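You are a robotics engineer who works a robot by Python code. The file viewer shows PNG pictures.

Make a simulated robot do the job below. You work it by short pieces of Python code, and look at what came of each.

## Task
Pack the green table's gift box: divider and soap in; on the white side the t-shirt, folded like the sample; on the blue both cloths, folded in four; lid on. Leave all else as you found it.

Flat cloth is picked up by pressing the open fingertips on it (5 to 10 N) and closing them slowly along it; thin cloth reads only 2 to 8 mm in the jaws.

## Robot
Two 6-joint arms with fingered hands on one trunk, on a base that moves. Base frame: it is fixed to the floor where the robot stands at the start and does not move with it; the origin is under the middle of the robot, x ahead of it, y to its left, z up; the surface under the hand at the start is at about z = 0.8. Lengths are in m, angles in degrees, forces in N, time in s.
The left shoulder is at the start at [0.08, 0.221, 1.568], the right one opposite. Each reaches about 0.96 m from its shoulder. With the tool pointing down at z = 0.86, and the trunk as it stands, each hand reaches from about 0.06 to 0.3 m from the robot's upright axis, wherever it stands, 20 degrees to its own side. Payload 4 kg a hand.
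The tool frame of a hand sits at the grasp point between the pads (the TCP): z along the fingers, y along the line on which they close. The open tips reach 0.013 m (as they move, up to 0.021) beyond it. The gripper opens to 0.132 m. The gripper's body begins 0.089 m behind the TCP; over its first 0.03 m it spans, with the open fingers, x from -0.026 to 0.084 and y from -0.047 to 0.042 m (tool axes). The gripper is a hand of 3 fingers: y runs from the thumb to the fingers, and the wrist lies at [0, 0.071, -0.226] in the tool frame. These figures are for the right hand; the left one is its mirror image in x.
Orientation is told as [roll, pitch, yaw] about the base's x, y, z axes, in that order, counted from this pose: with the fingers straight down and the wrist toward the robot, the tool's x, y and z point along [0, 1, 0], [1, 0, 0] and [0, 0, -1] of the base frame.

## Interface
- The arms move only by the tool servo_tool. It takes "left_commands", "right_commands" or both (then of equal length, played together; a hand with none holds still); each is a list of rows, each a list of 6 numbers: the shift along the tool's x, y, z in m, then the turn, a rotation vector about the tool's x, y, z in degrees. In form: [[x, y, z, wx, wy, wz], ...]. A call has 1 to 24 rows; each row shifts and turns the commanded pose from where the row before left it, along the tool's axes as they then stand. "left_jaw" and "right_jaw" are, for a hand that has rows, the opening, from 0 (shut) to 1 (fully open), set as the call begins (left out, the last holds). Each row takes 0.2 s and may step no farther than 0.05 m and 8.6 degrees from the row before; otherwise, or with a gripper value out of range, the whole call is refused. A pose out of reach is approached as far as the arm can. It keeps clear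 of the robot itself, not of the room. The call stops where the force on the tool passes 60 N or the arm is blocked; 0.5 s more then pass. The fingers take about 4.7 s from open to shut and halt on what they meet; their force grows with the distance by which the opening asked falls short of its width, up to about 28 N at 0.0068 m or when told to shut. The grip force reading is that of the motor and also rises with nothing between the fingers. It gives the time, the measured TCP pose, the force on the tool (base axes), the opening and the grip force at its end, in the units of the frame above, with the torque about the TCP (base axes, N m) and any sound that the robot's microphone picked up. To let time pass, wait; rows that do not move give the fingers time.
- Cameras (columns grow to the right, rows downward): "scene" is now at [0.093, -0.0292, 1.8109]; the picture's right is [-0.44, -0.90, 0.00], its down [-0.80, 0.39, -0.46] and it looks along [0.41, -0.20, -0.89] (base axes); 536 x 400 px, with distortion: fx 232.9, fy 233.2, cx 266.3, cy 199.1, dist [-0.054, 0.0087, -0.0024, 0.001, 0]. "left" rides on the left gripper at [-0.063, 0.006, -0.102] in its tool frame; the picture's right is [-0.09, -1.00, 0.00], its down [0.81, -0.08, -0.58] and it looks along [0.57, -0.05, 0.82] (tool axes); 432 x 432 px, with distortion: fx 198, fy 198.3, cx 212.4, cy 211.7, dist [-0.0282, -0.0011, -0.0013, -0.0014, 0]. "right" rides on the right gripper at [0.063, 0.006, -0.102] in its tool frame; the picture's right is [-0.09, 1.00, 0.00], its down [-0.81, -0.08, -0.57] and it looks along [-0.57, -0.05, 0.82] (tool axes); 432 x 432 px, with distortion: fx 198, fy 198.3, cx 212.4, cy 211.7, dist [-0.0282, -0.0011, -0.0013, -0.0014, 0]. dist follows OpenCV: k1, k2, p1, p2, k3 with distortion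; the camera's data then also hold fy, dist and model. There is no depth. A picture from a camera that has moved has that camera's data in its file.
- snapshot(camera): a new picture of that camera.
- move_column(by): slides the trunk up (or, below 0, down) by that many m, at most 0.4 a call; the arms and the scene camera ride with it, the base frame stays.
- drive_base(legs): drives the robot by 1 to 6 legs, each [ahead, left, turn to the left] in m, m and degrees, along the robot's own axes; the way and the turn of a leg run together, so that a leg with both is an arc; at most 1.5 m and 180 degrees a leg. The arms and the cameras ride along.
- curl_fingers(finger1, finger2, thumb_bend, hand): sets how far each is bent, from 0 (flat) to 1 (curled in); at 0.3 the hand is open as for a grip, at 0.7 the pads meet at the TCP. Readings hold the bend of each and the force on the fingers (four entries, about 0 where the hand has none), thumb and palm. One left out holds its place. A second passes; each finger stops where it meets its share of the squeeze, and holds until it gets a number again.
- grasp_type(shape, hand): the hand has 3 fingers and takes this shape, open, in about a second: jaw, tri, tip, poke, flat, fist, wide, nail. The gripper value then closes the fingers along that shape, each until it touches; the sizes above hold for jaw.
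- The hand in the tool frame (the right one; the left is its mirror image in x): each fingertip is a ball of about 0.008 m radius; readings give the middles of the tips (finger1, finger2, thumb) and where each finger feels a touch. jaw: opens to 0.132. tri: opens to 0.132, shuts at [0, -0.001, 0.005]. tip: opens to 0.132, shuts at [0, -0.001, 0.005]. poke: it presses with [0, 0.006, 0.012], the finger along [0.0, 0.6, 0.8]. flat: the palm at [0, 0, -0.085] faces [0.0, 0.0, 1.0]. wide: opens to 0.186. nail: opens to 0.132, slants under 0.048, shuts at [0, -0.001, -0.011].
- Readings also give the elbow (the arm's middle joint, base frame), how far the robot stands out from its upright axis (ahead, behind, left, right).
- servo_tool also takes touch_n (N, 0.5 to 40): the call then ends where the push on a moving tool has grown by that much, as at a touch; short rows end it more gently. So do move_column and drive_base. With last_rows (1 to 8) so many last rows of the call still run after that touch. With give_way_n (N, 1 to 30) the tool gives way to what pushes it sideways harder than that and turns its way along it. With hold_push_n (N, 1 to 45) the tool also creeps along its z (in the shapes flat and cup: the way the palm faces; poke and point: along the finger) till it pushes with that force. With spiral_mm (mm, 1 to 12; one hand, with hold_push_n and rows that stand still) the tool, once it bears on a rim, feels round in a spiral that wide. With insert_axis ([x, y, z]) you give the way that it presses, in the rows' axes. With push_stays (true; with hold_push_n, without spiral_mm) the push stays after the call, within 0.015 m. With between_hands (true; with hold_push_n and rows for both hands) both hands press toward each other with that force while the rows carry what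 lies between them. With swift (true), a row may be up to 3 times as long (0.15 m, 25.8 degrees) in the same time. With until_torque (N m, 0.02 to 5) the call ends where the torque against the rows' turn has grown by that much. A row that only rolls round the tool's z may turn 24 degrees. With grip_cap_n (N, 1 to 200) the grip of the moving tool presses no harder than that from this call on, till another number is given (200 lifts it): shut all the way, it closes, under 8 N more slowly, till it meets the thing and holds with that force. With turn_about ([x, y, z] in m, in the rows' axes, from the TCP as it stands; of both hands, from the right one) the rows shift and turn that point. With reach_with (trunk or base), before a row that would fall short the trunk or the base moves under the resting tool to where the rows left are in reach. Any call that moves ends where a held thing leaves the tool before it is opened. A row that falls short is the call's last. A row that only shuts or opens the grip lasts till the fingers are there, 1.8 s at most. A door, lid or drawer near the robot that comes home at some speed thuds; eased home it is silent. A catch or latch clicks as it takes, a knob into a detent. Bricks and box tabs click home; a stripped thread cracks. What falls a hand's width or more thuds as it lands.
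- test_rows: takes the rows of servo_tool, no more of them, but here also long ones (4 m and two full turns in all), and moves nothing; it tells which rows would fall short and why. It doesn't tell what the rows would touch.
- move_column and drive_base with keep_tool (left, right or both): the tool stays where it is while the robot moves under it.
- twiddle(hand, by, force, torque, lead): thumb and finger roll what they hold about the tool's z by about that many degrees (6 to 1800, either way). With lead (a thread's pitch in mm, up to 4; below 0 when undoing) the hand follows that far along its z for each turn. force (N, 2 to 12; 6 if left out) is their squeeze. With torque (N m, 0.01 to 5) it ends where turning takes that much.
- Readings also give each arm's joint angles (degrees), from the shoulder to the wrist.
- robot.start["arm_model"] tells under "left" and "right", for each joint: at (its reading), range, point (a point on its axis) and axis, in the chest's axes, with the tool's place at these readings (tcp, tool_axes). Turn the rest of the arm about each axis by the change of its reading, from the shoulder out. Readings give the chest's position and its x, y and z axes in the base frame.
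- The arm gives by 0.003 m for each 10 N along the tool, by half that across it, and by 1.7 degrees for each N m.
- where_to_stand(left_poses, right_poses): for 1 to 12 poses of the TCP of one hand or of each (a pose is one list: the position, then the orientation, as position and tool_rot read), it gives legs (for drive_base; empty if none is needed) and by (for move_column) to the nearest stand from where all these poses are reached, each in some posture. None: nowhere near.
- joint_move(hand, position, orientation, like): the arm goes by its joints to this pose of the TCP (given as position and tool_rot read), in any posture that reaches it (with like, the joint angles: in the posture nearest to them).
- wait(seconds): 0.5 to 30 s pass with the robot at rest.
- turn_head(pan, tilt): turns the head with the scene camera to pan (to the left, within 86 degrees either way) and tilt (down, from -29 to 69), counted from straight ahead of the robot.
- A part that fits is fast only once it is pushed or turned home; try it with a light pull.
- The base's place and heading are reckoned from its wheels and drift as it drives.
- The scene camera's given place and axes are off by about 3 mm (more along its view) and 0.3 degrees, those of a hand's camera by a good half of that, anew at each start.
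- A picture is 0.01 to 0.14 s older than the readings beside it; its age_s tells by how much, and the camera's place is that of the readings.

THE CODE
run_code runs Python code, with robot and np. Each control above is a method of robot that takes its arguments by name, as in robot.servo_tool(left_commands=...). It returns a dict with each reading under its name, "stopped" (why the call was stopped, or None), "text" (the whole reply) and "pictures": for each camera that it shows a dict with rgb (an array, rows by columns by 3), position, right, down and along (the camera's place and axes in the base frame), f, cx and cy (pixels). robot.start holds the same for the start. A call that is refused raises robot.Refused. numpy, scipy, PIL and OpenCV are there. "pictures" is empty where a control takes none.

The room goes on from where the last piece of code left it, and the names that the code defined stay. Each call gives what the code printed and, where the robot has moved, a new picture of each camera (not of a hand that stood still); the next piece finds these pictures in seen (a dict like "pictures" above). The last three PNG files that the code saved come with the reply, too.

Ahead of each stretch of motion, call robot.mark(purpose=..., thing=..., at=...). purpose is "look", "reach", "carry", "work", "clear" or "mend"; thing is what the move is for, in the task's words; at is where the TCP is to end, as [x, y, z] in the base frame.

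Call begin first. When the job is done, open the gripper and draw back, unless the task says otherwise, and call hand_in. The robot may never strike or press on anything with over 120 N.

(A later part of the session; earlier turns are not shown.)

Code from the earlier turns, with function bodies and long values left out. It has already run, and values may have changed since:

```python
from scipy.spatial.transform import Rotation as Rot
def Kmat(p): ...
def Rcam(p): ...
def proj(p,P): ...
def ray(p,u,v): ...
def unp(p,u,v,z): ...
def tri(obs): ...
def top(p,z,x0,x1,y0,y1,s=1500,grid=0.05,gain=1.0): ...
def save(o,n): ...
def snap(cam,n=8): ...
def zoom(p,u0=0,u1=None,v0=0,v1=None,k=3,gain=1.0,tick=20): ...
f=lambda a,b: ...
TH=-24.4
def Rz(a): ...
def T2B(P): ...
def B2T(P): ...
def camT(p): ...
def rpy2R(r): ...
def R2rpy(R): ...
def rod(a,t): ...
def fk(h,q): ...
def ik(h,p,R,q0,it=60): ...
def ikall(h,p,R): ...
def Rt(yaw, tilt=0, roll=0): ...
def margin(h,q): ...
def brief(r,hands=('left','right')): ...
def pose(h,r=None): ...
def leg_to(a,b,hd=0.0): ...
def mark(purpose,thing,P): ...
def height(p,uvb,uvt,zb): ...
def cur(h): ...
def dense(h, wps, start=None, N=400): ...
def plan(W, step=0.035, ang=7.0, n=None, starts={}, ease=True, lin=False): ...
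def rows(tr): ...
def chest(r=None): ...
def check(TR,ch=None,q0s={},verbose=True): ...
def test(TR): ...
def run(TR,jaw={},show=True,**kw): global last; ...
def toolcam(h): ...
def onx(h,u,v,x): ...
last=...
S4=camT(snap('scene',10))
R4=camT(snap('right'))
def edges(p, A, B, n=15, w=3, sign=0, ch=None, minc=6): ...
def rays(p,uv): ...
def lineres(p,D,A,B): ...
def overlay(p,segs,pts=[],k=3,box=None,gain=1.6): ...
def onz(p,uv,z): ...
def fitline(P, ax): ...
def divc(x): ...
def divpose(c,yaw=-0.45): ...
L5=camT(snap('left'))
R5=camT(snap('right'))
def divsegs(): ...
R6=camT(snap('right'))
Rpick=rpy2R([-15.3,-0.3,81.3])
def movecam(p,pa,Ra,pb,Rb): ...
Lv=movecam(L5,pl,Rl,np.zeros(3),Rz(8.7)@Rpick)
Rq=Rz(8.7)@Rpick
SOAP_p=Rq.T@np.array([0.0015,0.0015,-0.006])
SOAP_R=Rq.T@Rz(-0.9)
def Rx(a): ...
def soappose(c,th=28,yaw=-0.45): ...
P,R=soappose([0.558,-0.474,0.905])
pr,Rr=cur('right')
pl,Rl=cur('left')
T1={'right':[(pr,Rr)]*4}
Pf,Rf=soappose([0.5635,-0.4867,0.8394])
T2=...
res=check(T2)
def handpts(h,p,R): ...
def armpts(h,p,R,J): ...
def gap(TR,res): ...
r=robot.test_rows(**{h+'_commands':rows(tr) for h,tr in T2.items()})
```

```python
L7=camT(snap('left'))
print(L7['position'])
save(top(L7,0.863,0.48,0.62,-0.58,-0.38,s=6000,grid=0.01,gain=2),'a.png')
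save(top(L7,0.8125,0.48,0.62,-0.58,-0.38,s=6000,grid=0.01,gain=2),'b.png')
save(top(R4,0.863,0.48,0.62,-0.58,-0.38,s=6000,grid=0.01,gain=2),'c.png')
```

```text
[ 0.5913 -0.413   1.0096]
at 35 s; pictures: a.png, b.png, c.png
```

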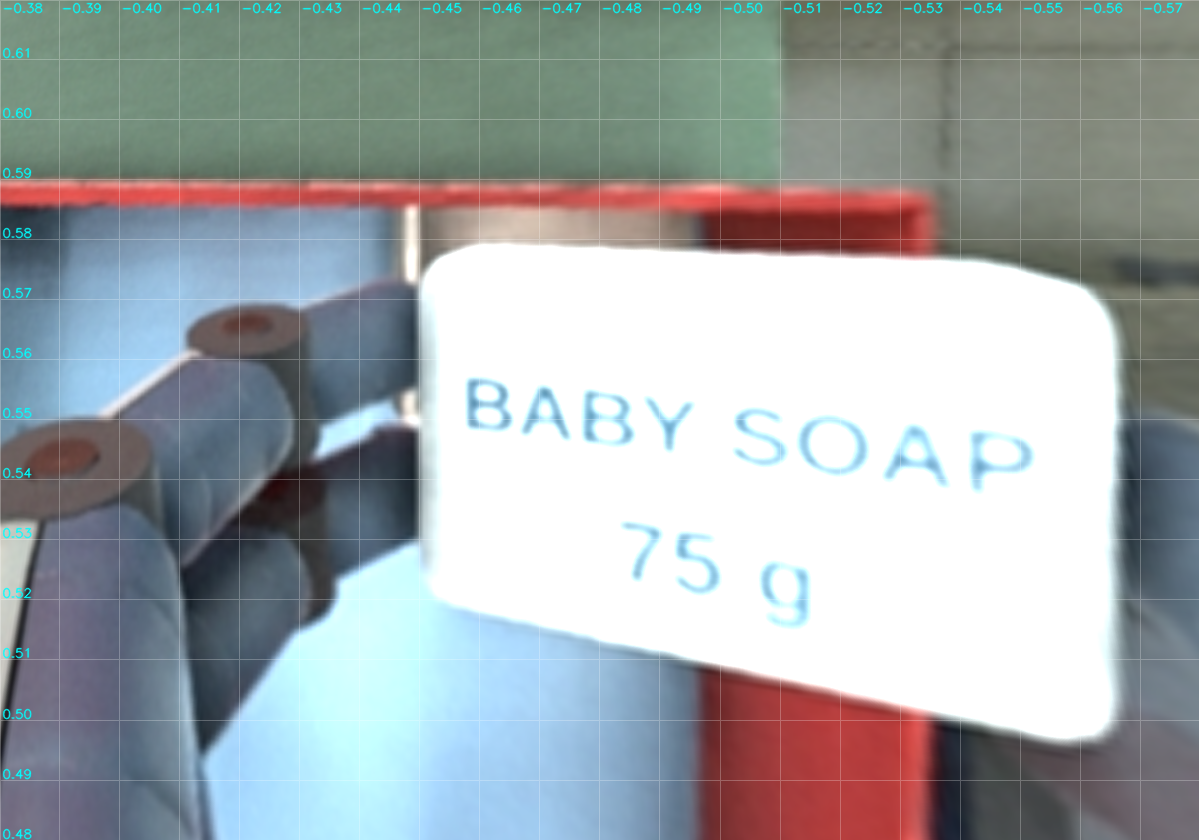

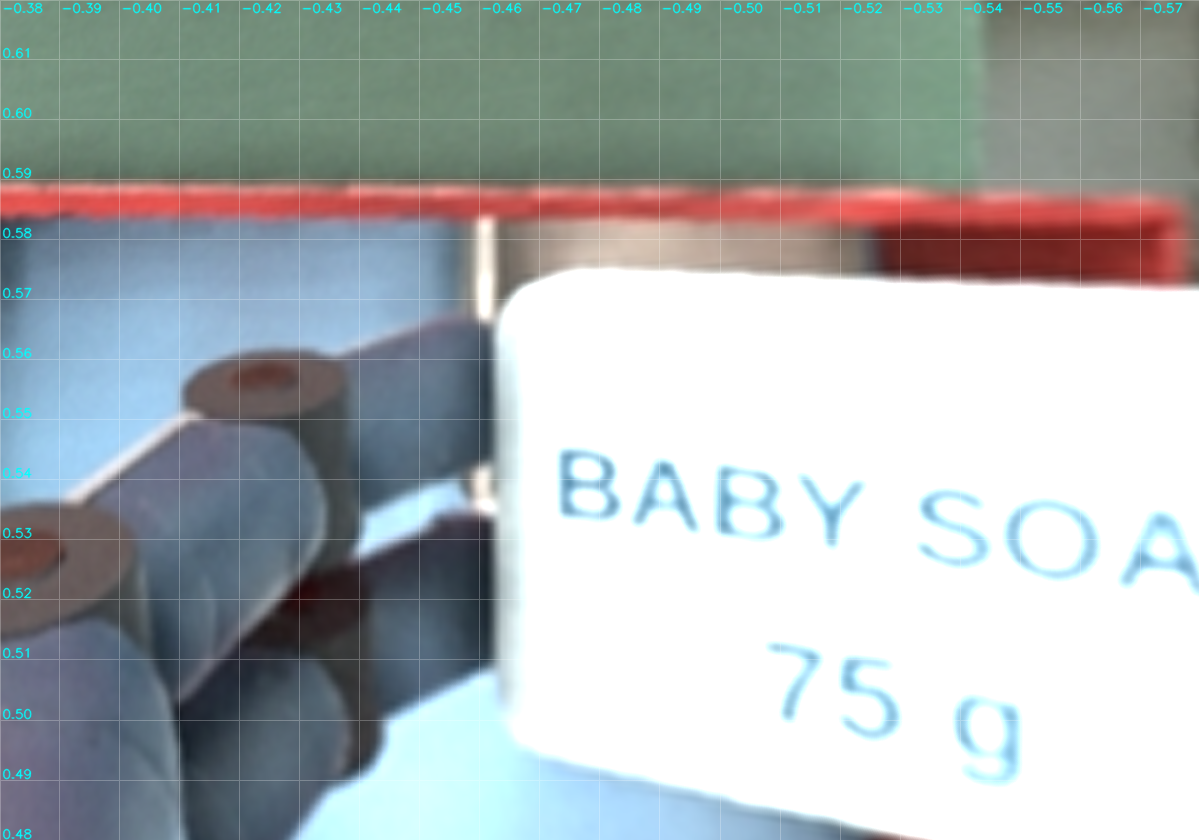

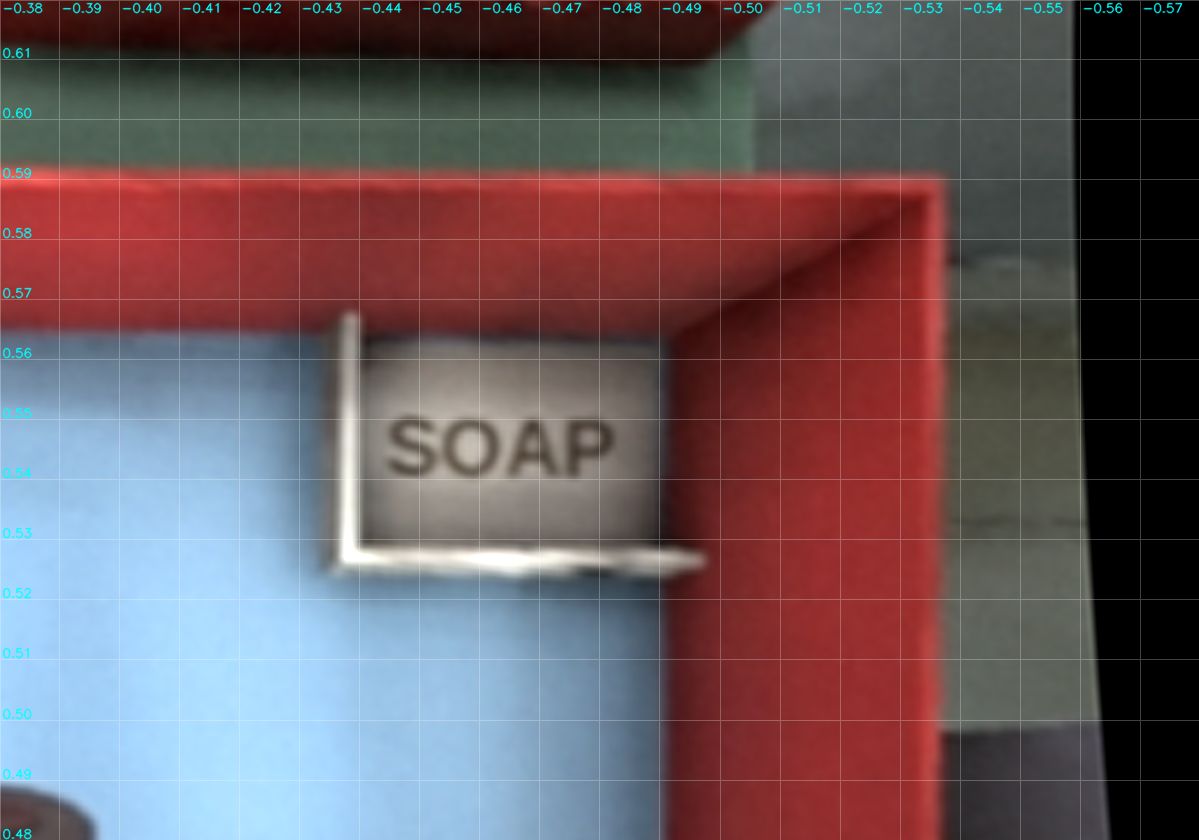

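```python
wp=[soappose(c,28,-0.7) for c in ([0.5605,-0.483,0.88],[0.5608,-0.4862,0.858],[0.5608,-0.4868,0.846])]
T=plan({'left':wp},step=0.015)
mark('carry','soap',soappose([0.5608,-0.4868,0.839])[0])
run(T)
p,R=cur('left');d=np.array([0.5608,-0.4868,0.846])-(p+R@SOAP_p);print(d)
run({'left':[(p,R)]+[(p+[0,0,-z],R) for z in (0.002,0.004,0.006,0.008,0.010,0.0115)]},touch_n=3)
p,R=cur('left');print('soap centre',p+R@SOAP_p,'tips',p+np.array(last['left_fingertips'])@R.T)
```

```text
t 36.2 stopped None base [ 0.0434 -0.2381] 0.2 chest z 1.4175
  left [ 0.5594 -0.4852  0.8518] [-14.8  27.6  90.6] F [ 1.2 -0.3 -1.1] Tq [ 0.01  0.08 -0.14] open 0.0605 grip 15.7 ff [8.0, 8.1, 0.0, 0.1, 15.9, 0.0] q [-38.9, 17.3, 0.0, 69.4, 61.5, -41.4, 95.9]
   + left_touch [[-0.0114, 0.0312, 0.0051], [0.0126, 0.0331, 0.0052], [0.0001, -0.0334, 0.0036]]
   + left joints allow a turn about the tool's z of [180.0, -30.0]
[-0.0001 -0.0001  0.0002]
t 37.8 stopped stopped in row 6 (left hand): the force on the tool changed by as much as was asked; the commanded pose now lies on the row's line, as far along as the tool got base [ 0.0434 -0.2381] 0.2 chest z 1.4174
  left [ 0.5598 -0.4845  0.8454] [-14.7  27.5  90.6] F [ 0.6  0.8 -0.8] Tq [-0.05 -0.   -0.1 ] open 0.0605 grip 15.2 ff [7.9, 9.4, 0.1, 0.1, 16.3, 0.0] q [-38.8, 17.5, 0.0, 68.1, 62.6, -40.9, 94.4]
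   + left_touch [[-0.0111, 0.0326, 0.005], [0.0123, 0.0315, 0.0051], [-0.0001, -0.0337, 0.0037]]
   + left joints allow a turn about the tool's z of [180.0, -30.0]
   + stopped in row 6 (left hand) the force on the tool changed by as much as was asked; the commanded pose now lies on the row's line, as far along as the tool got
soap centre [ 0.5612 -0.486   0.8394] tips [[ 0.5723 -0.4521  0.8265]
 [ 0.5487 -0.4555  0.8213]
 [ 0.5611 -0.5211  0.8609]]
at 38 s; pictures: scene, left
```

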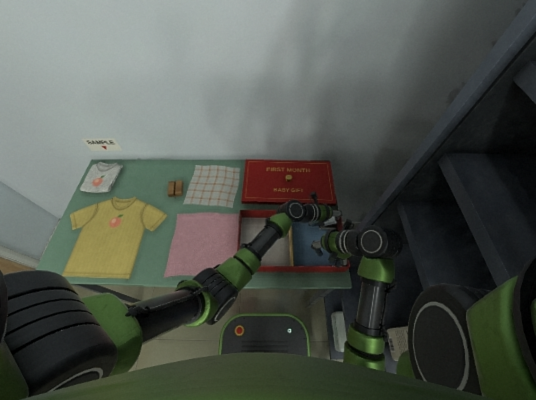

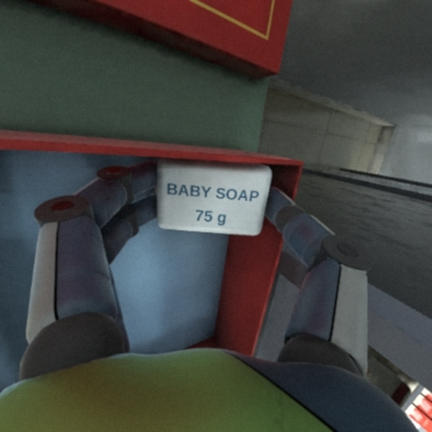

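```python
p,R=cur('left')
mark('clear','soap',p)
run({'left':[(p,R)]*5},jaw={'left':0.0705/0.132})
print(last['text'][-300:])
L8=camT(snap('left'));S8=camT(snap('scene'))
save(zoom(L8,80,340,110,300,k=5,gain=1.8),'a.png');save(zoom(S8,280,370,190,280,k=10,gain=1.6,tick=10),'b.png')
```

```text
t 39.4 stopped None base [ 0.0434 -0.2381] 0.2 chest z 1.4175
  left [ 0.5595 -0.4848  0.8456] [-14.8  27.7  90.6] F [ 0.6  1.5 -0.8] Tq [-0.1  -0.01 -0.11] open 0.0706 grip 0.1 ff [0.0, 0.0, 0.0, 0.0, 1.2, 0.0] q [-38.8, 17.5, 0.0, 68.1, 62.8, -40.8, 94.2]
   + left_mean force [0.99, 0.76, -0.77]
   + left_touch [None, None, [0.0046, -0.0526, 0.0068]]
   + right_mean force [-0.21, 0.04, -0.27]
   + left joints allow a turn about the tool's z of [180.0, -30.0]
80.0, -30.0]
trunk travel left (down, up): [-0.67, 0.17]
robot x, y, heading: [-0.0588, -0.2348, -24.2]
stands out: [0.57, 0.29, 0.32, 0.32]
chest position: [-0.0604, -0.2337, 1.4175]
chest axes: [[0.911, -0.4123, -0.0014], [0.4123, 0.911, 0.0006], [0.0011, -0.0012, 1.0]]
head pan, tilt: [0.1, 58.1]
at 39 s; pictures: scene, left, a.png, b.png
```

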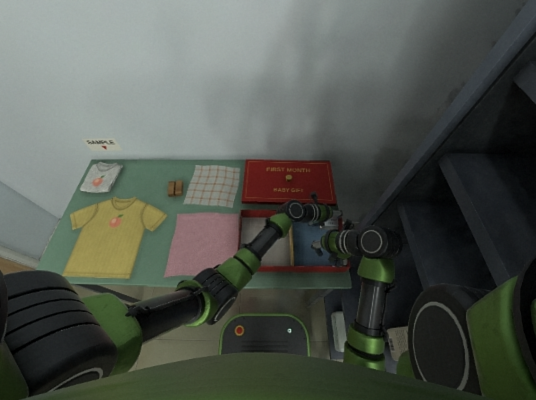

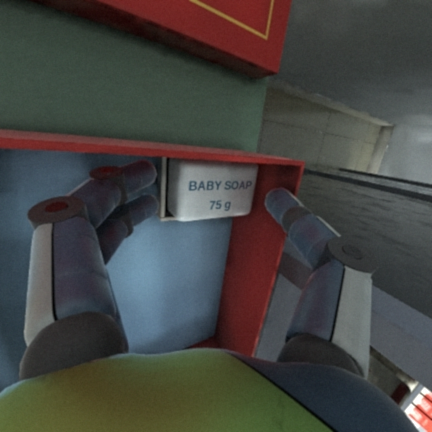

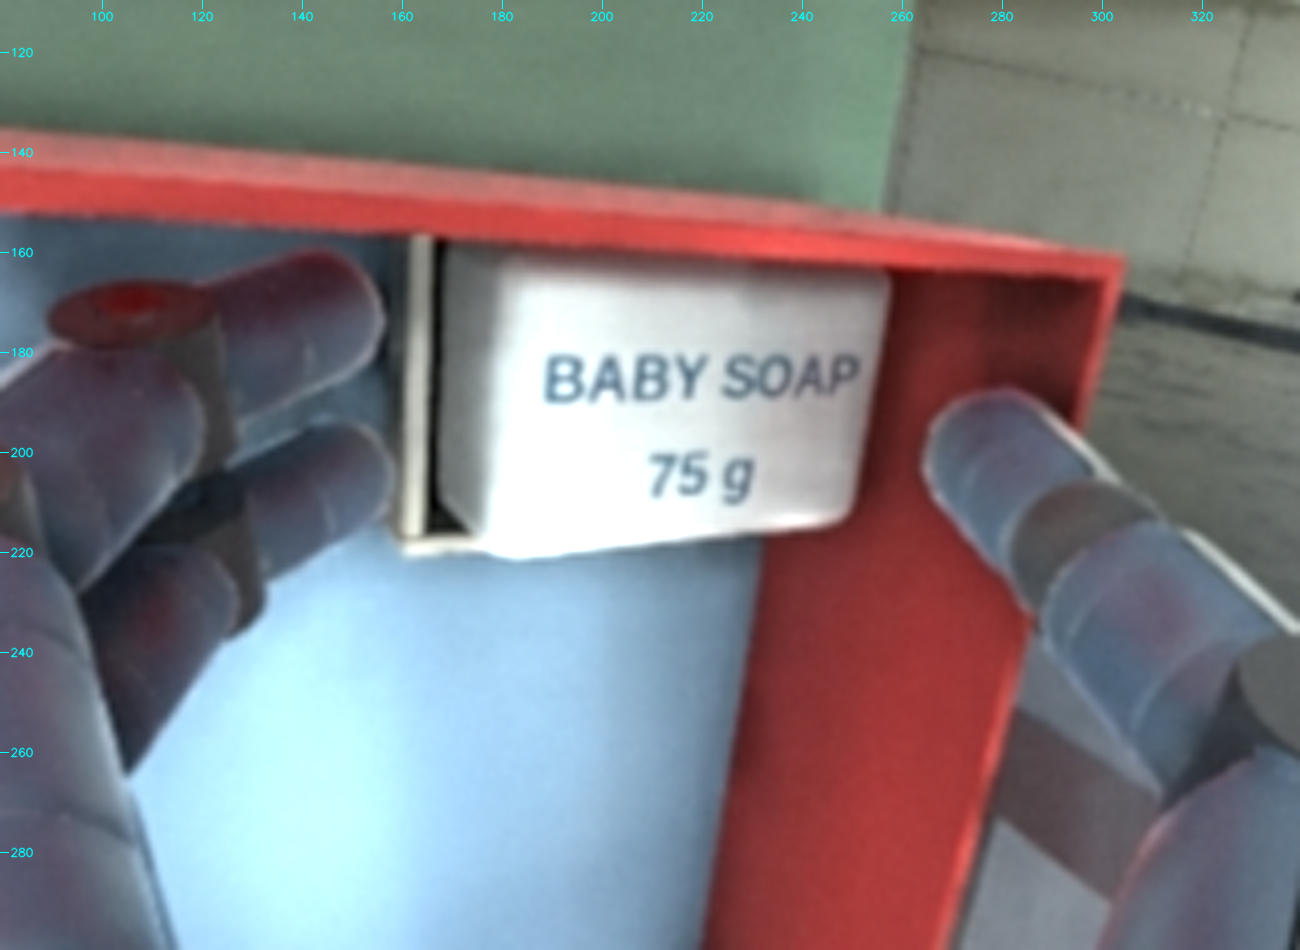

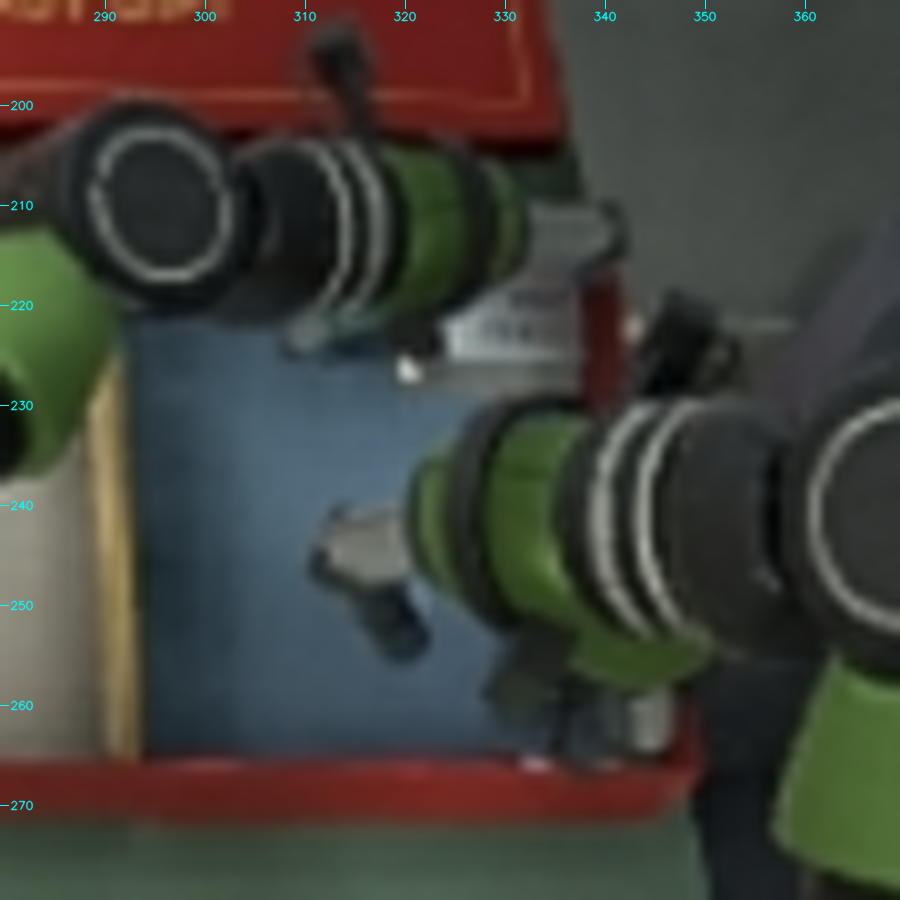

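```python
# lettering in the soap's own frame (from the pick), compared with the picture now
def findpt(p,P): return proj(p,np.array(P))
pts={'Btl':((171.5,180),(189,181)),'Bbl':((171.3,190.5),(189,190))}
o1=top(Lv,0.0052,-0.03,0.03,-0.045,0.045,s=10000,grid=0.01,gain=1.3)
o2=top(L8,0.8265,0.5315,0.5915,-0.546,-0.456,s=10000,grid=0.01,gain=1.5)
save(np.vstack([o1,o2]),'a.png')
```

```text
at 39 s; pictures: a.png
```

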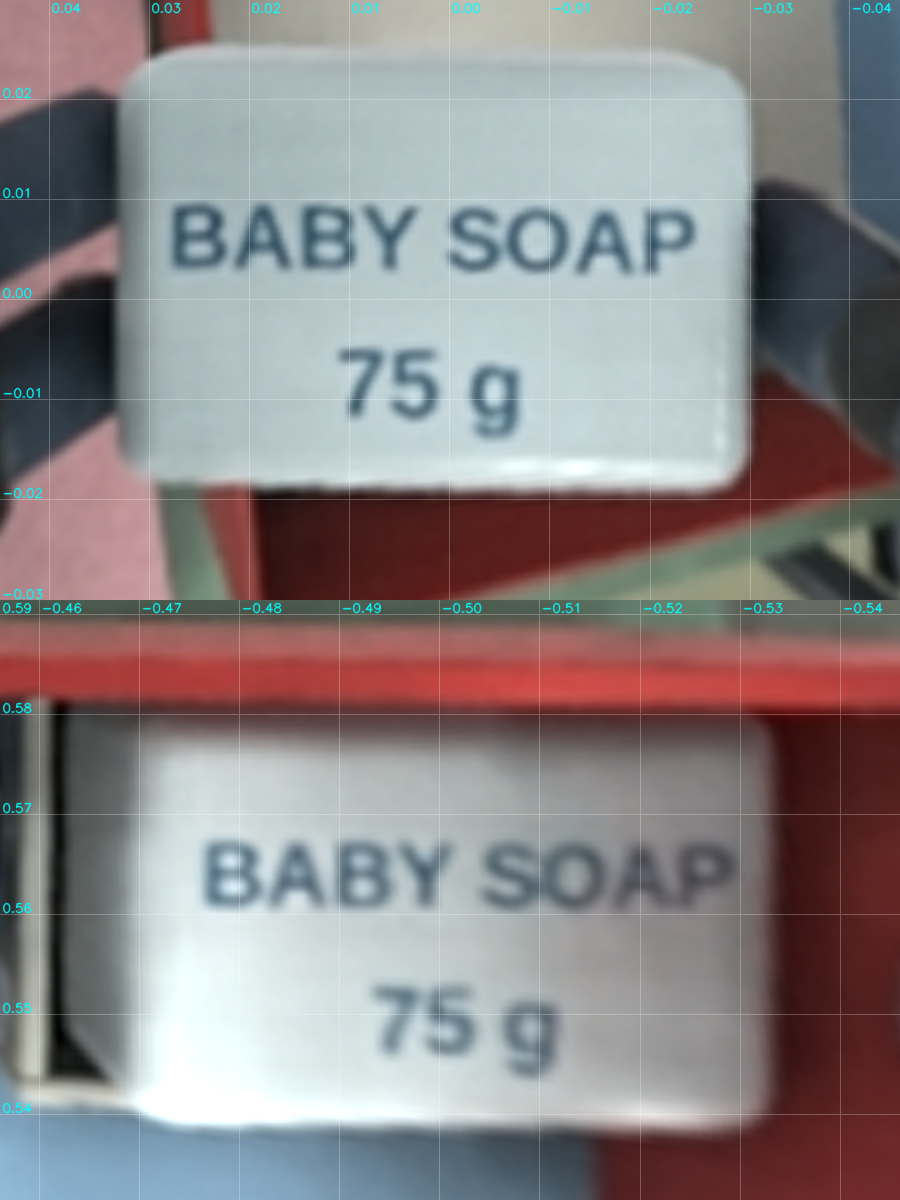

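```python
def simulate(TR,ba,bb,cz,verbose=False):
    ch=(np.array([ba,bb,cz]),np.eye(3))
    q0={'left':np.array([0,20,90,40,-90,90.]),'right':np.array([0,20,90,40,-90,90.])}
    for h in TR:
        q0[h]=ik(h,TR[h][0][0]-ch[0],TR[h][0][1],q0[h],100)[0]
    out={};res={}
    for h,tr in TR.items():
        q=q0[h];Q=[];E=[];Ps=[]
        for p,R in tr:
            q,e=ik(h,p-ch[0],R,q);Q.append(q);E.append(e);Ps.append(fk(h,q)[2]+ch[0])
        Q=np.array(Q);res[h]=(q,np.array(Ps))
        out[h]='err %.3f elbow %3.0f..%3.0f q5 %3.0f..%3.0f q6 %4.0f..%4.0f q7 %3.0f..%3.0f'%(max(E),Q[:,2].min(),Q[:,2].max(),Q[:,3].min(),Q[:,3].max(),Q[:,4].min(),Q[:,4].max(),Q[:,5].min(),Q[:,5].max())
    print((ba,bb,cz),out,'gap',gap(TR,res).min() if len(TR)==2 else '')
path=[(0.462,0.815,0,0),(0.465,0.96,0,10),(0.60,1.11,0,20),(0.45,0.97,15,30),(0.33,0.84,25,35)]
TRs={'left':[(np.array([0.645,b,z]),Rt(90,0,rl)) for b,z,rl,rr in path],'right':[(np.array([0.36,b,z]),Rt(-90,0,rr)) for b,z,rl,rr in path]}
for ba in (0.0,0.04):
  for bb in (0.40,0.48):
    for cz in (1.42,1.47,1.52): simulate(TRs,ba,bb,cz)
```

```text
(0.0, 0.4, 1.42) {'left': 'err 0.033 elbow  30.. 86 q5  14.. 48 q6 -115.. -70 q7  91..115', 'right': 'err 0.000 elbow  99..122 q5  33.. 74 q6  -96.. -72 q7  84..151'} gap -0.058
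(0.0, 0.4, 1.47) {'left': 'err 0.045 elbow  20.. 83 q5  13.. 45 q6 -115.. -64 q7  79..115', 'right': 'err 0.000 elbow  89..118 q5  35.. 74 q6  -94.. -65 q7  76..146'} gap -0.042
(0.0, 0.4, 1.52) {'left': 'err 0.528 elbow  10.. 53 q5  18.. 47 q6 -102.. -52 q7 -172.. 73', 'right': 'err 0.000 elbow  77..114 q5  37.. 73 q6  -91.. -58 q7  67..141'} gap 0.018
(0.0, 0.48, 1.42) {'left': 'err 0.059 elbow  22.. 86 q5  12.. 45 q6 -115.. -66 q7  94..122', 'right': 'err 0.000 elbow  97..131 q5  37.. 72 q6 -111.. -79 q7  80..149'} gap -0.021
(0.0, 0.48, 1.47) {'left': 'err 0.475 elbow   9.. 66 q5  15.. 47 q6 -105.. -55 q7 -172.. 80', 'right': 'err 0.000 elbow  86..127 q5  38.. 70 q6 -108.. -72 q7  72..142'} gap 0.008
(0.0, 0.48, 1.52) {'left': 'err 0.514 elbow   7.. 58 q5  14.. 47 q6  -99.. -50 q7 -172.. 79', 'right': 'err 0.000 elbow  74..123 q5  40.. 70 q6 -104.. -66 q7  63..136'} gap 0.032
(0.04, 0.4, 1.42) {'left': 'err 0.056 elbow  32.. 95 q5  14.. 50 q6 -115.. -70 q7  95..118', 'right': 'err 0.000 elbow 104..127 q5  31.. 74 q6  -97.. -70 q7  82..155'} gap -0.042
(0.04, 0.4, 1.47) {'left': 'err 0.027 elbow   2.. 93 q5  16.. 47 q6 -115.. -51 q7  88..112', 'right': 'err 0.000 elbow  94..123 q5  33.. 73 q6  -95.. -63 q7  75..149'} gap -0.059
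(0.04, 0.4, 1.52) {'left': 'err 0.042 elbow  17.. 89 q5  14.. 47 q6 -114.. -60 q7  74..116', 'right': 'err 0.000 elbow  82..119 q5  36.. 73 q6  -92.. -56 q7  67..144'} gap -0.03
(0.04, 0.48, 1.42) {'left': 'err 0.031 elbow   2.. 96 q5  14.. 47 q6 -115.. -55 q7 100..122', 'right': 'err 0.000 elbow 101..137 q5  36.. 71 q6 -113.. -76 q7  78..151'} gap -0.012
(0.04, 0.48, 1.47) {'left': 'err 0.052 elbow  27.. 93 q5  12.. 45 q6 -114.. -63 q7  92..123', 'right': 'err 0.000 elbow  91..133 q5  37.. 70 q6 -111.. -70 q7  70..145'} gap -0.019
(0.04, 0.48, 1.52) {'left': 'err 0.491 elbow  10.. 76 q5  12.. 50 q6 -105.. -52 q7 -172.. 77', 'right': 'err 0.000 elbow  79..128 q5  40.. 70 q6 -107.. -63 q7  61..138'} gap 0.01
at 39 s; pictures: none, as the robot has not moved
```

```python
def sim2(TR,ba,bb,hd,cz):
    cp=np.array([ba,bb,cz]);cR=Rz(hd);res={};M={}
    for h,tr in TR.items():
        q=np.array([0,20,90,40,-80,90.]);Ps=[];m=[]
        for p,R in tr:
            q,e=ik(h,cR.T@(p-cp),cR.T@R,q,40);Ps.append(fk(h,q)[2]@cR.T+cp)
            m.append(min(margin(h,q),q[2]-18,143-q[2]) if e<1e-3 else -100*e-5)
        res[h]=(q,np.array(Ps));M[h]=np.round(m)
    return M,(gap(TR,res) if len(TR)==2 else None)
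path=[(0.318,0.815,0,0,0),(0.315,0.96,-5,5,5),(0.19,1.11,-20,15,12),(0.33,0.97,-25,-10,5),(0.455,0.84,-35,-25,0)]
TRs={'left':[(np.array([0.36,b,z]),Rt(90,0,rl)) for b,z,rl,rr,t in path],'right':[(np.array([0.645,b,z]),Rt(-90,t,rr)) for b,z,rl,rr,t in path]}
TRs['left']+=[(np.array([0.36,0.277,0.815]),Rt(90)),(np.array([0.36,0.365,0.835]),Rt(90,0,-35))]
TRs['right']+=[(np.array([0.575,0.215,0.815]),Rt(-90)),(np.array([0.575,0.425,0.835]),Rt(-90,0,-25))]
out=[]
for hd in (10,20,30):
 for ba in (0.0,0.04):
  for bb in (0.12,0.18,0.24):
    for cz in (1.42,1.47):
        M,g=sim2(TRs,ba,bb,hd,cz);out.append((min(M['left'].min(),M['right'].min(),g.min()*400),hd,ba,bb,cz,M,g))
for o in sorted(out,key=lambda o:-o[0])[:10]: print(o)
```

```text
(np.float64(5.0), 30, 0.04, 0.24, 1.47, {'left': array([35., 18., 20., 16.,  5., 39., 17.]), 'right': array([43., 28.,  6., 23., 16., 33., 38.])}, array([0.128, 0.096, 0.024, 0.1  , 0.15 , 0.094, 0.084]))
(np.float64(4.0), 30, 0.0, 0.24, 1.42, {'left': array([29., 12., 16., 14.,  5., 32., 15.]), 'right': array([37., 22.,  4., 18., 16., 26., 34.])}, array([0.112, 0.079, 0.027, 0.075, 0.15 , 0.094, 0.084]))
(np.float64(2.0), 30, 0.04, 0.24, 1.42, {'left': array([29., 12., 15., 13.,  2., 32., 14.]), 'right': array([36., 22.,  3., 16., 32., 26., 32.])}, array([0.114, 0.08 , 0.021, 0.078, 0.15 , 0.094, 0.084]))
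(np.float64(-5.0), 20, 0.04, 0.24, 1.42, {'left': array([30., 12., 13., 13., -5., 34., 13.]), 'right': array([39., 24.,  6., 19.,  7., 29., 36.])}, array([0.125, 0.095, 0.044, 0.091, 0.15 , 0.094, 0.084]))
(np.float64(-8.0), 30, 0.04, 0.18, 1.42, {'left': array([23.,  6., 10.,  5., -8., 27.,  6.]), 'right': array([41., 27.,  8., 20.,  4., 32., 33.])}, array([0.142, 0.114, 0.061, 0.109, 0.15 , 0.094, 0.084]))
(np.float64(-13.0), 10, 0.0, 0.24, 1.47, {'left': array([36., 18., 17., 16.,  2., 40., 15.]), 'right': array([  7.,  35.,  15.,  32., -13.,  39.,  -7.])}, array([0.149, 0.114, 0.046, 0.13 , 0.15 , 0.094, 0.084]))
(np.float64(-13.0), 10, 0.04, 0.18, 1.47, {'left': array([ 30.,  12.,   7.,   5., -10.,  35.,   4.]), 'right': array([ 16.,  39.,  18.,  34., -13.,  43.,  -9.])}, array([0.149, 0.139, 0.079, 0.142, 0.15 , 0.094, 0.084]))
(np.float64(-13.0), 20, 0.0, 0.18, 1.47, {'left': array([30., 12., 14.,  8., -5., 34.,  9.]), 'right': array([ 19.,  37.,  16.,  33., -13.,  41.,  -8.])}, array([0.149, 0.13 , 0.067, 0.139, 0.15 , 0.094, 0.084]))
(np.float64(-13.0), 20, 0.04, 0.12, 1.47, {'left': array([ 23.,   4.,   8.,  -6., -11.,  28.,  -5.]), 'right': array([ 21.,  41.,  21.,  36., -13.,  46.,  -9.])}, array([0.149, 0.141, 0.098, 0.142, 0.15 , 0.094, 0.084]))
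(np.float64(-14.0), 10, 0.0, 0.18, 1.42, {'left': array([ 23.,   5.,  10.,   4., -10.,  28.,   4.]), 'right': array([ 16.,  34.,  15.,  31., -14.,  37.,  -8.])}, array([0.149, 0.127, 0.077, 0.133, 0.15 , 0.094, 0.084]))
at 39 s; pictures: none, as the robot has not moved
```

```python
def sim3(TR,ba,bb,hd,cz):
    cp=np.array([ba,bb,cz]);cR=Rz(hd);res={};QQ={}
    for h,tr in TR.items():
        q=np.array([0,20,90,40,-80,90.]);Ps=[];Q=[]
        for p,R in tr:
            q,e=ik(h,cR.T@(p-cp),cR.T@R,q,60);Ps.append(fk(h,q)[2]@cR.T+cp);Q.append(np.r_[q,e*1000])
        res[h]=(q,np.array(Ps));QQ[h]=np.round(Q).astype(int)
    print(ba,bb,hd,cz)
    print(np.hstack([QQ[h] for h in QQ]))
    if len(TR)==2: print(gap(TR,res))
path=[(0.318,0.815,0,0,0,0),(0.315,0.96,-5,5,5,5),(0.20,1.11,-15,12,18,8),(0.33,0.97,-22,-8,8,8),(0.455,0.84,-28,-22,0,5)]
TRs={'left':[(np.array([0.36,b,z]),Rt(90,tl,rl)) for b,z,rl,rr,t,tl in path],'right':[(np.array([0.645,b,z]),Rt(-90,t,rr)) for b,z,rl,rr,t,tl in path]}
TRs['left']+=[(np.array([0.36,0.277,0.815]),Rt(90)),(np.array([0.36,0.365,0.835]),Rt(90,5,-28))]
TRs['right']+=[(np.array([0.575,0.215,0.815]),Rt(-90)),(np.array([0.575,0.425,0.835]),Rt(-90,0,-25))]
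sim3(TRs,0.03,0.25,25,1.45)
sim3(TRs,0.02,0.22,25,1.44)
```

```text
0.03 0.25 25 1.45
[[ -40   -2   93   39  -81  102    0    5   17   69   39  -74  103    0]
 [ -38   -3  117   43  -95  112    0    7   13   97   41  -89  113    0]
 [ -50    9  127   45  -97  134    0   25   13  122   55 -106  112    0]
 [ -26   -7  116   62  -95  100    0   -1   16   97   25  -91  120    0]
 [  -3   -1   86   65 -107   72    0  -16   41   35   15  -65  126    0]
 [ -46    0   91   38  -77  107    0   16    1   89   40  -84   97    0]
 [ -17   -5   89   68  -94   77    0  -19   26   60   11  -76  133    0]]
[0.123 0.095 0.027 0.093 0.158 0.094 0.095]
0.02 0.22 25 1.44
[[ -35   -2   94   39  -85   99    0    2   20   66   38  -73  105    0]
 [ -33   -2  118   45  -99  110    0    4   17   94   40  -87  116    0]
 [ -45   10  128   49 -100  133    0   21   15  120   53 -104  114    0]
 [ -20   -5  116   64 -100  100    0   -4   20   93   24  -90  122    0]
 [   1    2   84   65 -110   71    0  -17   51   17   16  -57  125    5]
 [ -41    0   92   39  -81  104    0   12    3   88   39  -83  101    0]
 [ -12   -3   88   67  -98   76    0  -21   31   53   11  -74  134    0]]
[0.133 0.106 0.043 0.103 0.158 0.094 0.095]
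at 39 s; pictures: none, as the robot has not moved
```

```python
def base(r=None):
    r=r or last; x,y,h=r['robot x, y, heading']; return B2T([x,y,0]),h-TH
def tonow(P,R,nb,nh,dz=0):
    b,h=base();M=Rz(h-nh);return b+M@(np.array(P,float)-[nb[0],nb[1],0])-[0,0,dz],M@R
NB=(0.03,0.25);NH=25
PL,RL=tonow([0.365,0.318,0.945],Rt(90),NB,NH,0.03);PR,RR=tonow([0.64,0.318,0.945],Rt(-90),NB,NH,0.03)
pl,Rl=cur('left');pr,Rr=cur('right')
T=plan({'left':[(pl+[-0.004,0.010,0.03],Rl),(pl+[-0.012,0.045,0.075],Rl),([0.50,-0.30,0.93],Rt(82,10,-14)),([0.42,-0.275,0.92],Rt(72,3,-4)),(PL,RL)],
        'right':[(pr,Rr),(pr+[0.005,0,0],Rr),([0.45,-0.445,0.945],Rt(-116,2)),([0.56,-0.445,0.925],Rt(-115,0)),(PR,RR)]},step=0.04)
res=check(T);print(gap(T,res));print(PL,PR)
r=robot.test_rows(**{h+'_commands':rows(tr) for h,tr in T.items()}); print(r['text'][:300])
```

```text
left n 12 min margin 17 max dq 10 max err 0.0000 qend [-39.   1. 112.  39. -98. 116.] wrist [ 0.406 -0.253  1.141] elbow [ 0.15  -0.043  1.043]
right n 12 min margin 8 max dq 8 max err 0.0000 qend [  5.  17.  92.  37. -92. 117.] wrist [ 0.596 -0.496  1.141] elbow [ 0.26  -0.469  1.07 ]
[0.048 0.05  0.056 0.052 0.043 0.045 0.027 0.027 0.056 0.101 0.116 0.103 0.082]
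[ 0.3761 -0.3169  0.915 ] [ 0.6257 -0.4323  0.915 ]
every row is in reach
left fingertips at the last pose, as now bent (base frame): [[0.252, -0.426, 0.91], [0.236, -0.407, 0.91], [0.178, -0.473, 0.911]]
right fingertips at the last pose, as now bent (base frame): [[0.383, -0.675, 0.91], [0.367, -0.657, 0.91], [0.408, -0.638, 0.911]]
at 39 s; pictures: scene
```

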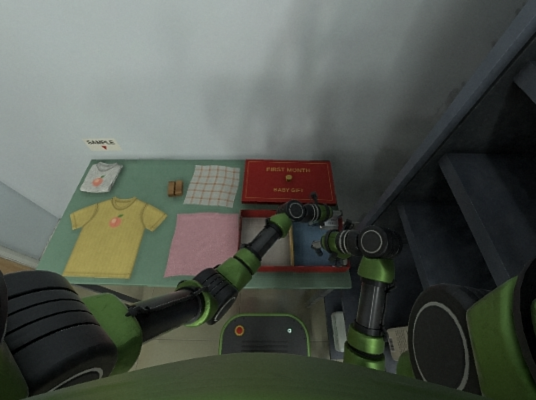

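```python
T=plan({'left':[(pl+[-0.004,0.010,0.03],Rl),(pl+[-0.012,0.045,0.075],Rl),([0.50,-0.27,0.93],Rt(82,10,-14)),([0.42,-0.265,0.92],Rt(72,3,-4)),(PL,RL)],
        'right':[(pr,Rr),(pr+[0.002,0,0],Rr),([0.425,-0.445,0.948],Rt(-116,2)),([0.54,-0.445,0.927],Rt(-115,0)),(PR,RR)]},step=0.04)
res=check(T);print(gap(T,res))
r=robot.test_rows(**{h+'_commands':rows(tr) for h,tr in T.items()}); print(r['text'][:100])
if 'fall short' not in r['text']:
    mark('clear','soap',PL)
    run(T,jaw={'right':0.34})
    Sb=camT(snap('scene'));Rb=camT(snap('right'))
    mark('reach','t-shirt',[0.645,0.318,0.815])
    last=robot.drive_base(legs=[leg_to(NB[0],NB[1],NH)]); brief(last)
    last=robot.move_column(by=0.03); brief(last)
    save(zoom(Rb,gain=1.6,k=2),'a.png')
```

```text
left n 14 min margin 16 max dq 10 max err 0.0000 qend [-39.   1. 112.  39. -98. 116.] wrist [ 0.406 -0.253  1.141] elbow [ 0.15  -0.043  1.043]
right n 14 min margin 8 max dq 8 max err 0.0000 qend [  5.  17.  92.  37. -92. 117.] wrist [ 0.596 -0.496  1.141] elbow [ 0.26  -0.469  1.07 ]
[0.048 0.05  0.056 0.056 0.053 0.06  0.064 0.065 0.06  0.056 0.088 0.112 0.12  0.1   0.082]
every row is in reach
left fingertips at the last pose, as now bent (base frame): [[0.252, -0.426, 0
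t 42.8 stopped None base [ 0.0434 -0.2381] 0.2 chest z 1.4175
  left [ 0.3763 -0.3169  0.9154] [ 0.   0.1 65.1] F [ 0.4  0.3 -0.8] Tq [-0.06  0.09  0.  ] open 0.0706 grip 0.1 ff [0.0, 0.1, 0.0, 0.0, 0.0, 0.1] q [-39.7, 0.3, 0.0, 112.7, 39.0, -98.5, 115.7]
  right [ 0.6254 -0.4317  0.9155] [  -0.3    0.1 -114.8] F [-0.2 -0.3 -0.7] Tq [ 0.06 -0.03  0.  ] open 0.0449 grip 0.1 ff [0.0, 0.0, 0.1, 0.0, 0.0, 0.1] q [4.7, 16.1, 0.0, 92.8, 37.3, -92.2, 117.4]
   + left joints allow a turn about the tool's z of [20.0, -50.0]
   + right joints allow a turn about the tool's z of [50.0, -40.0]
t 45.5 stopped None base [0.0262 0.2375] 24.3 chest z 1.4175
  left [0.3678 0.3059 0.9154] [-0.1  0.5 89.2] F [ 0.2  0.7 -1. ] Tq [-0.12  0.04 -0.03] open 0.0706 grip 0.0 ff [0.0, 0.0, 0.1, 0.1, 0.0, 0.0] q [-39.6, 0.3, 0.0, 112.7, 39.1, -98.4, 115.7]
  right [0.642  0.3031 0.9153] [ -0.1  -0.1 -90.7] F [ 0.2  0.1 -1.5] Tq [0.04 0.04 0.01] open 0.0449 grip 0.1 ff [0.0, 0.0, 0.1, 0.0, 0.0, 0.0] q [4.7, 16.0, 0.0, 92.8, 37.3, -92.1, 117.3]
t 46.5 stopped None base [0.0262 0.2376] 24.3 chest z 1.4475
  left [0.3682 0.3028 0.9442] [-0.   0.2 89.2] F [-0.1 -0.4 -0.5] Tq [ 0.08 -0.01 -0.04] open 0.0706 grip 0.0 ff [0.0, 0.0, 0.0, 0.1, 0.1, 0.0] q [-39.6, 0.2, 0.0, 112.6, 39.1, -98.3, 115.5]
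  right [0.6425 0.2999 0.9442] [ -0.2   0.2 -90.7] F [-0.3 -1.1 -1.1] Tq [ 0.22 -0.04  0.  ] open 0.0449 grip 0.0 ff [0.0, 0.1, 0.1, 0.1, 0.1, 0.0] q [4.6, 16.0, 0.0, 92.6, 37.3, -91.9, 117.3]
at 46 s; pictures: scene, right, left, a.png
```

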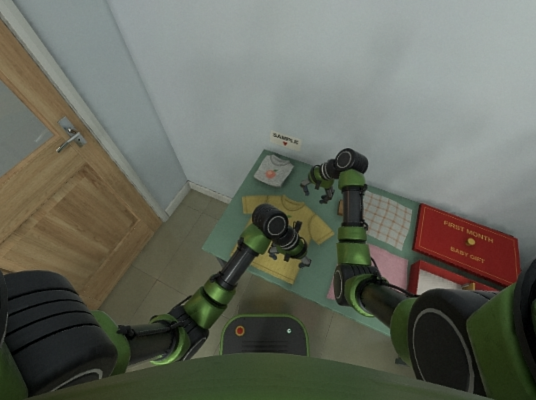

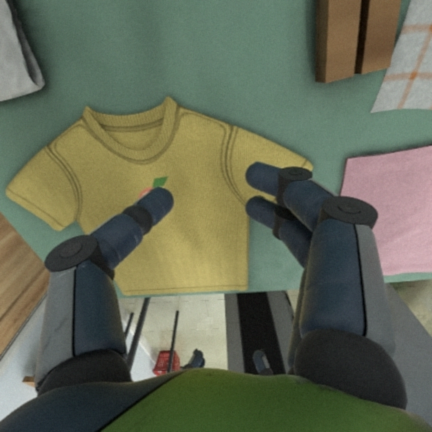

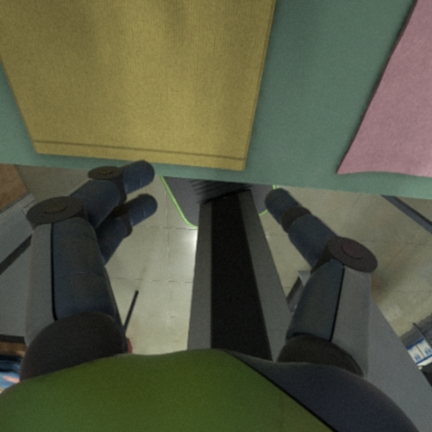

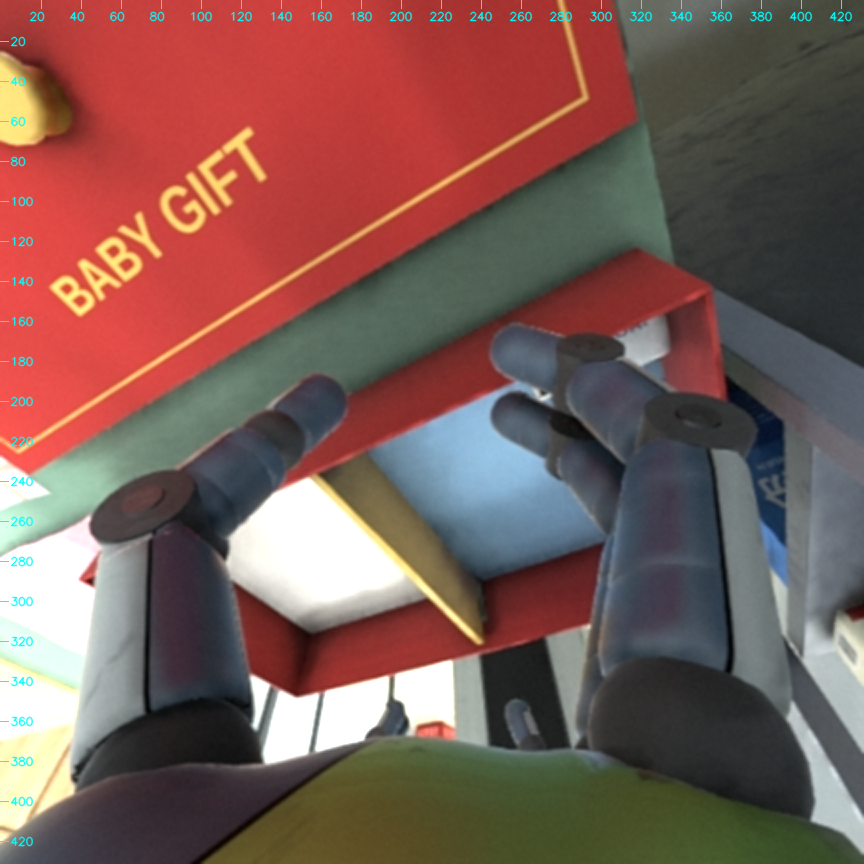

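```python
def look(n=6):
    global Sx,Lx,Rx_,last
    Sx=camT(snap('scene',n));Lx=camT(snap('left',n));Rx_=camT(snap('right',n))
r=robot.snapshot(camera='left');print(r.keys());
look()
print(Lx['position'],Rx_['position'],pose('left')[0]+pose('left')[1]@[-0.063,0.006,-0.102])
save(top(Rx_,0.804,0.30,0.74,0.10,0.65,s=2400,grid=0.02,gain=1.4),'a.png')
save(top(Lx,0.804,0.30,0.56,0.10,0.65,s=2400,grid=0.02,gain=1.4),'b.png')
```

```text
dict_keys(['stopped', 'text', 'taken', 'pictures'])
[0.431  0.3083 1.0463] [0.7058 0.2928 1.0465] [0.4313 0.3082 1.0462]
at 46 s; pictures: a.png, b.png
```

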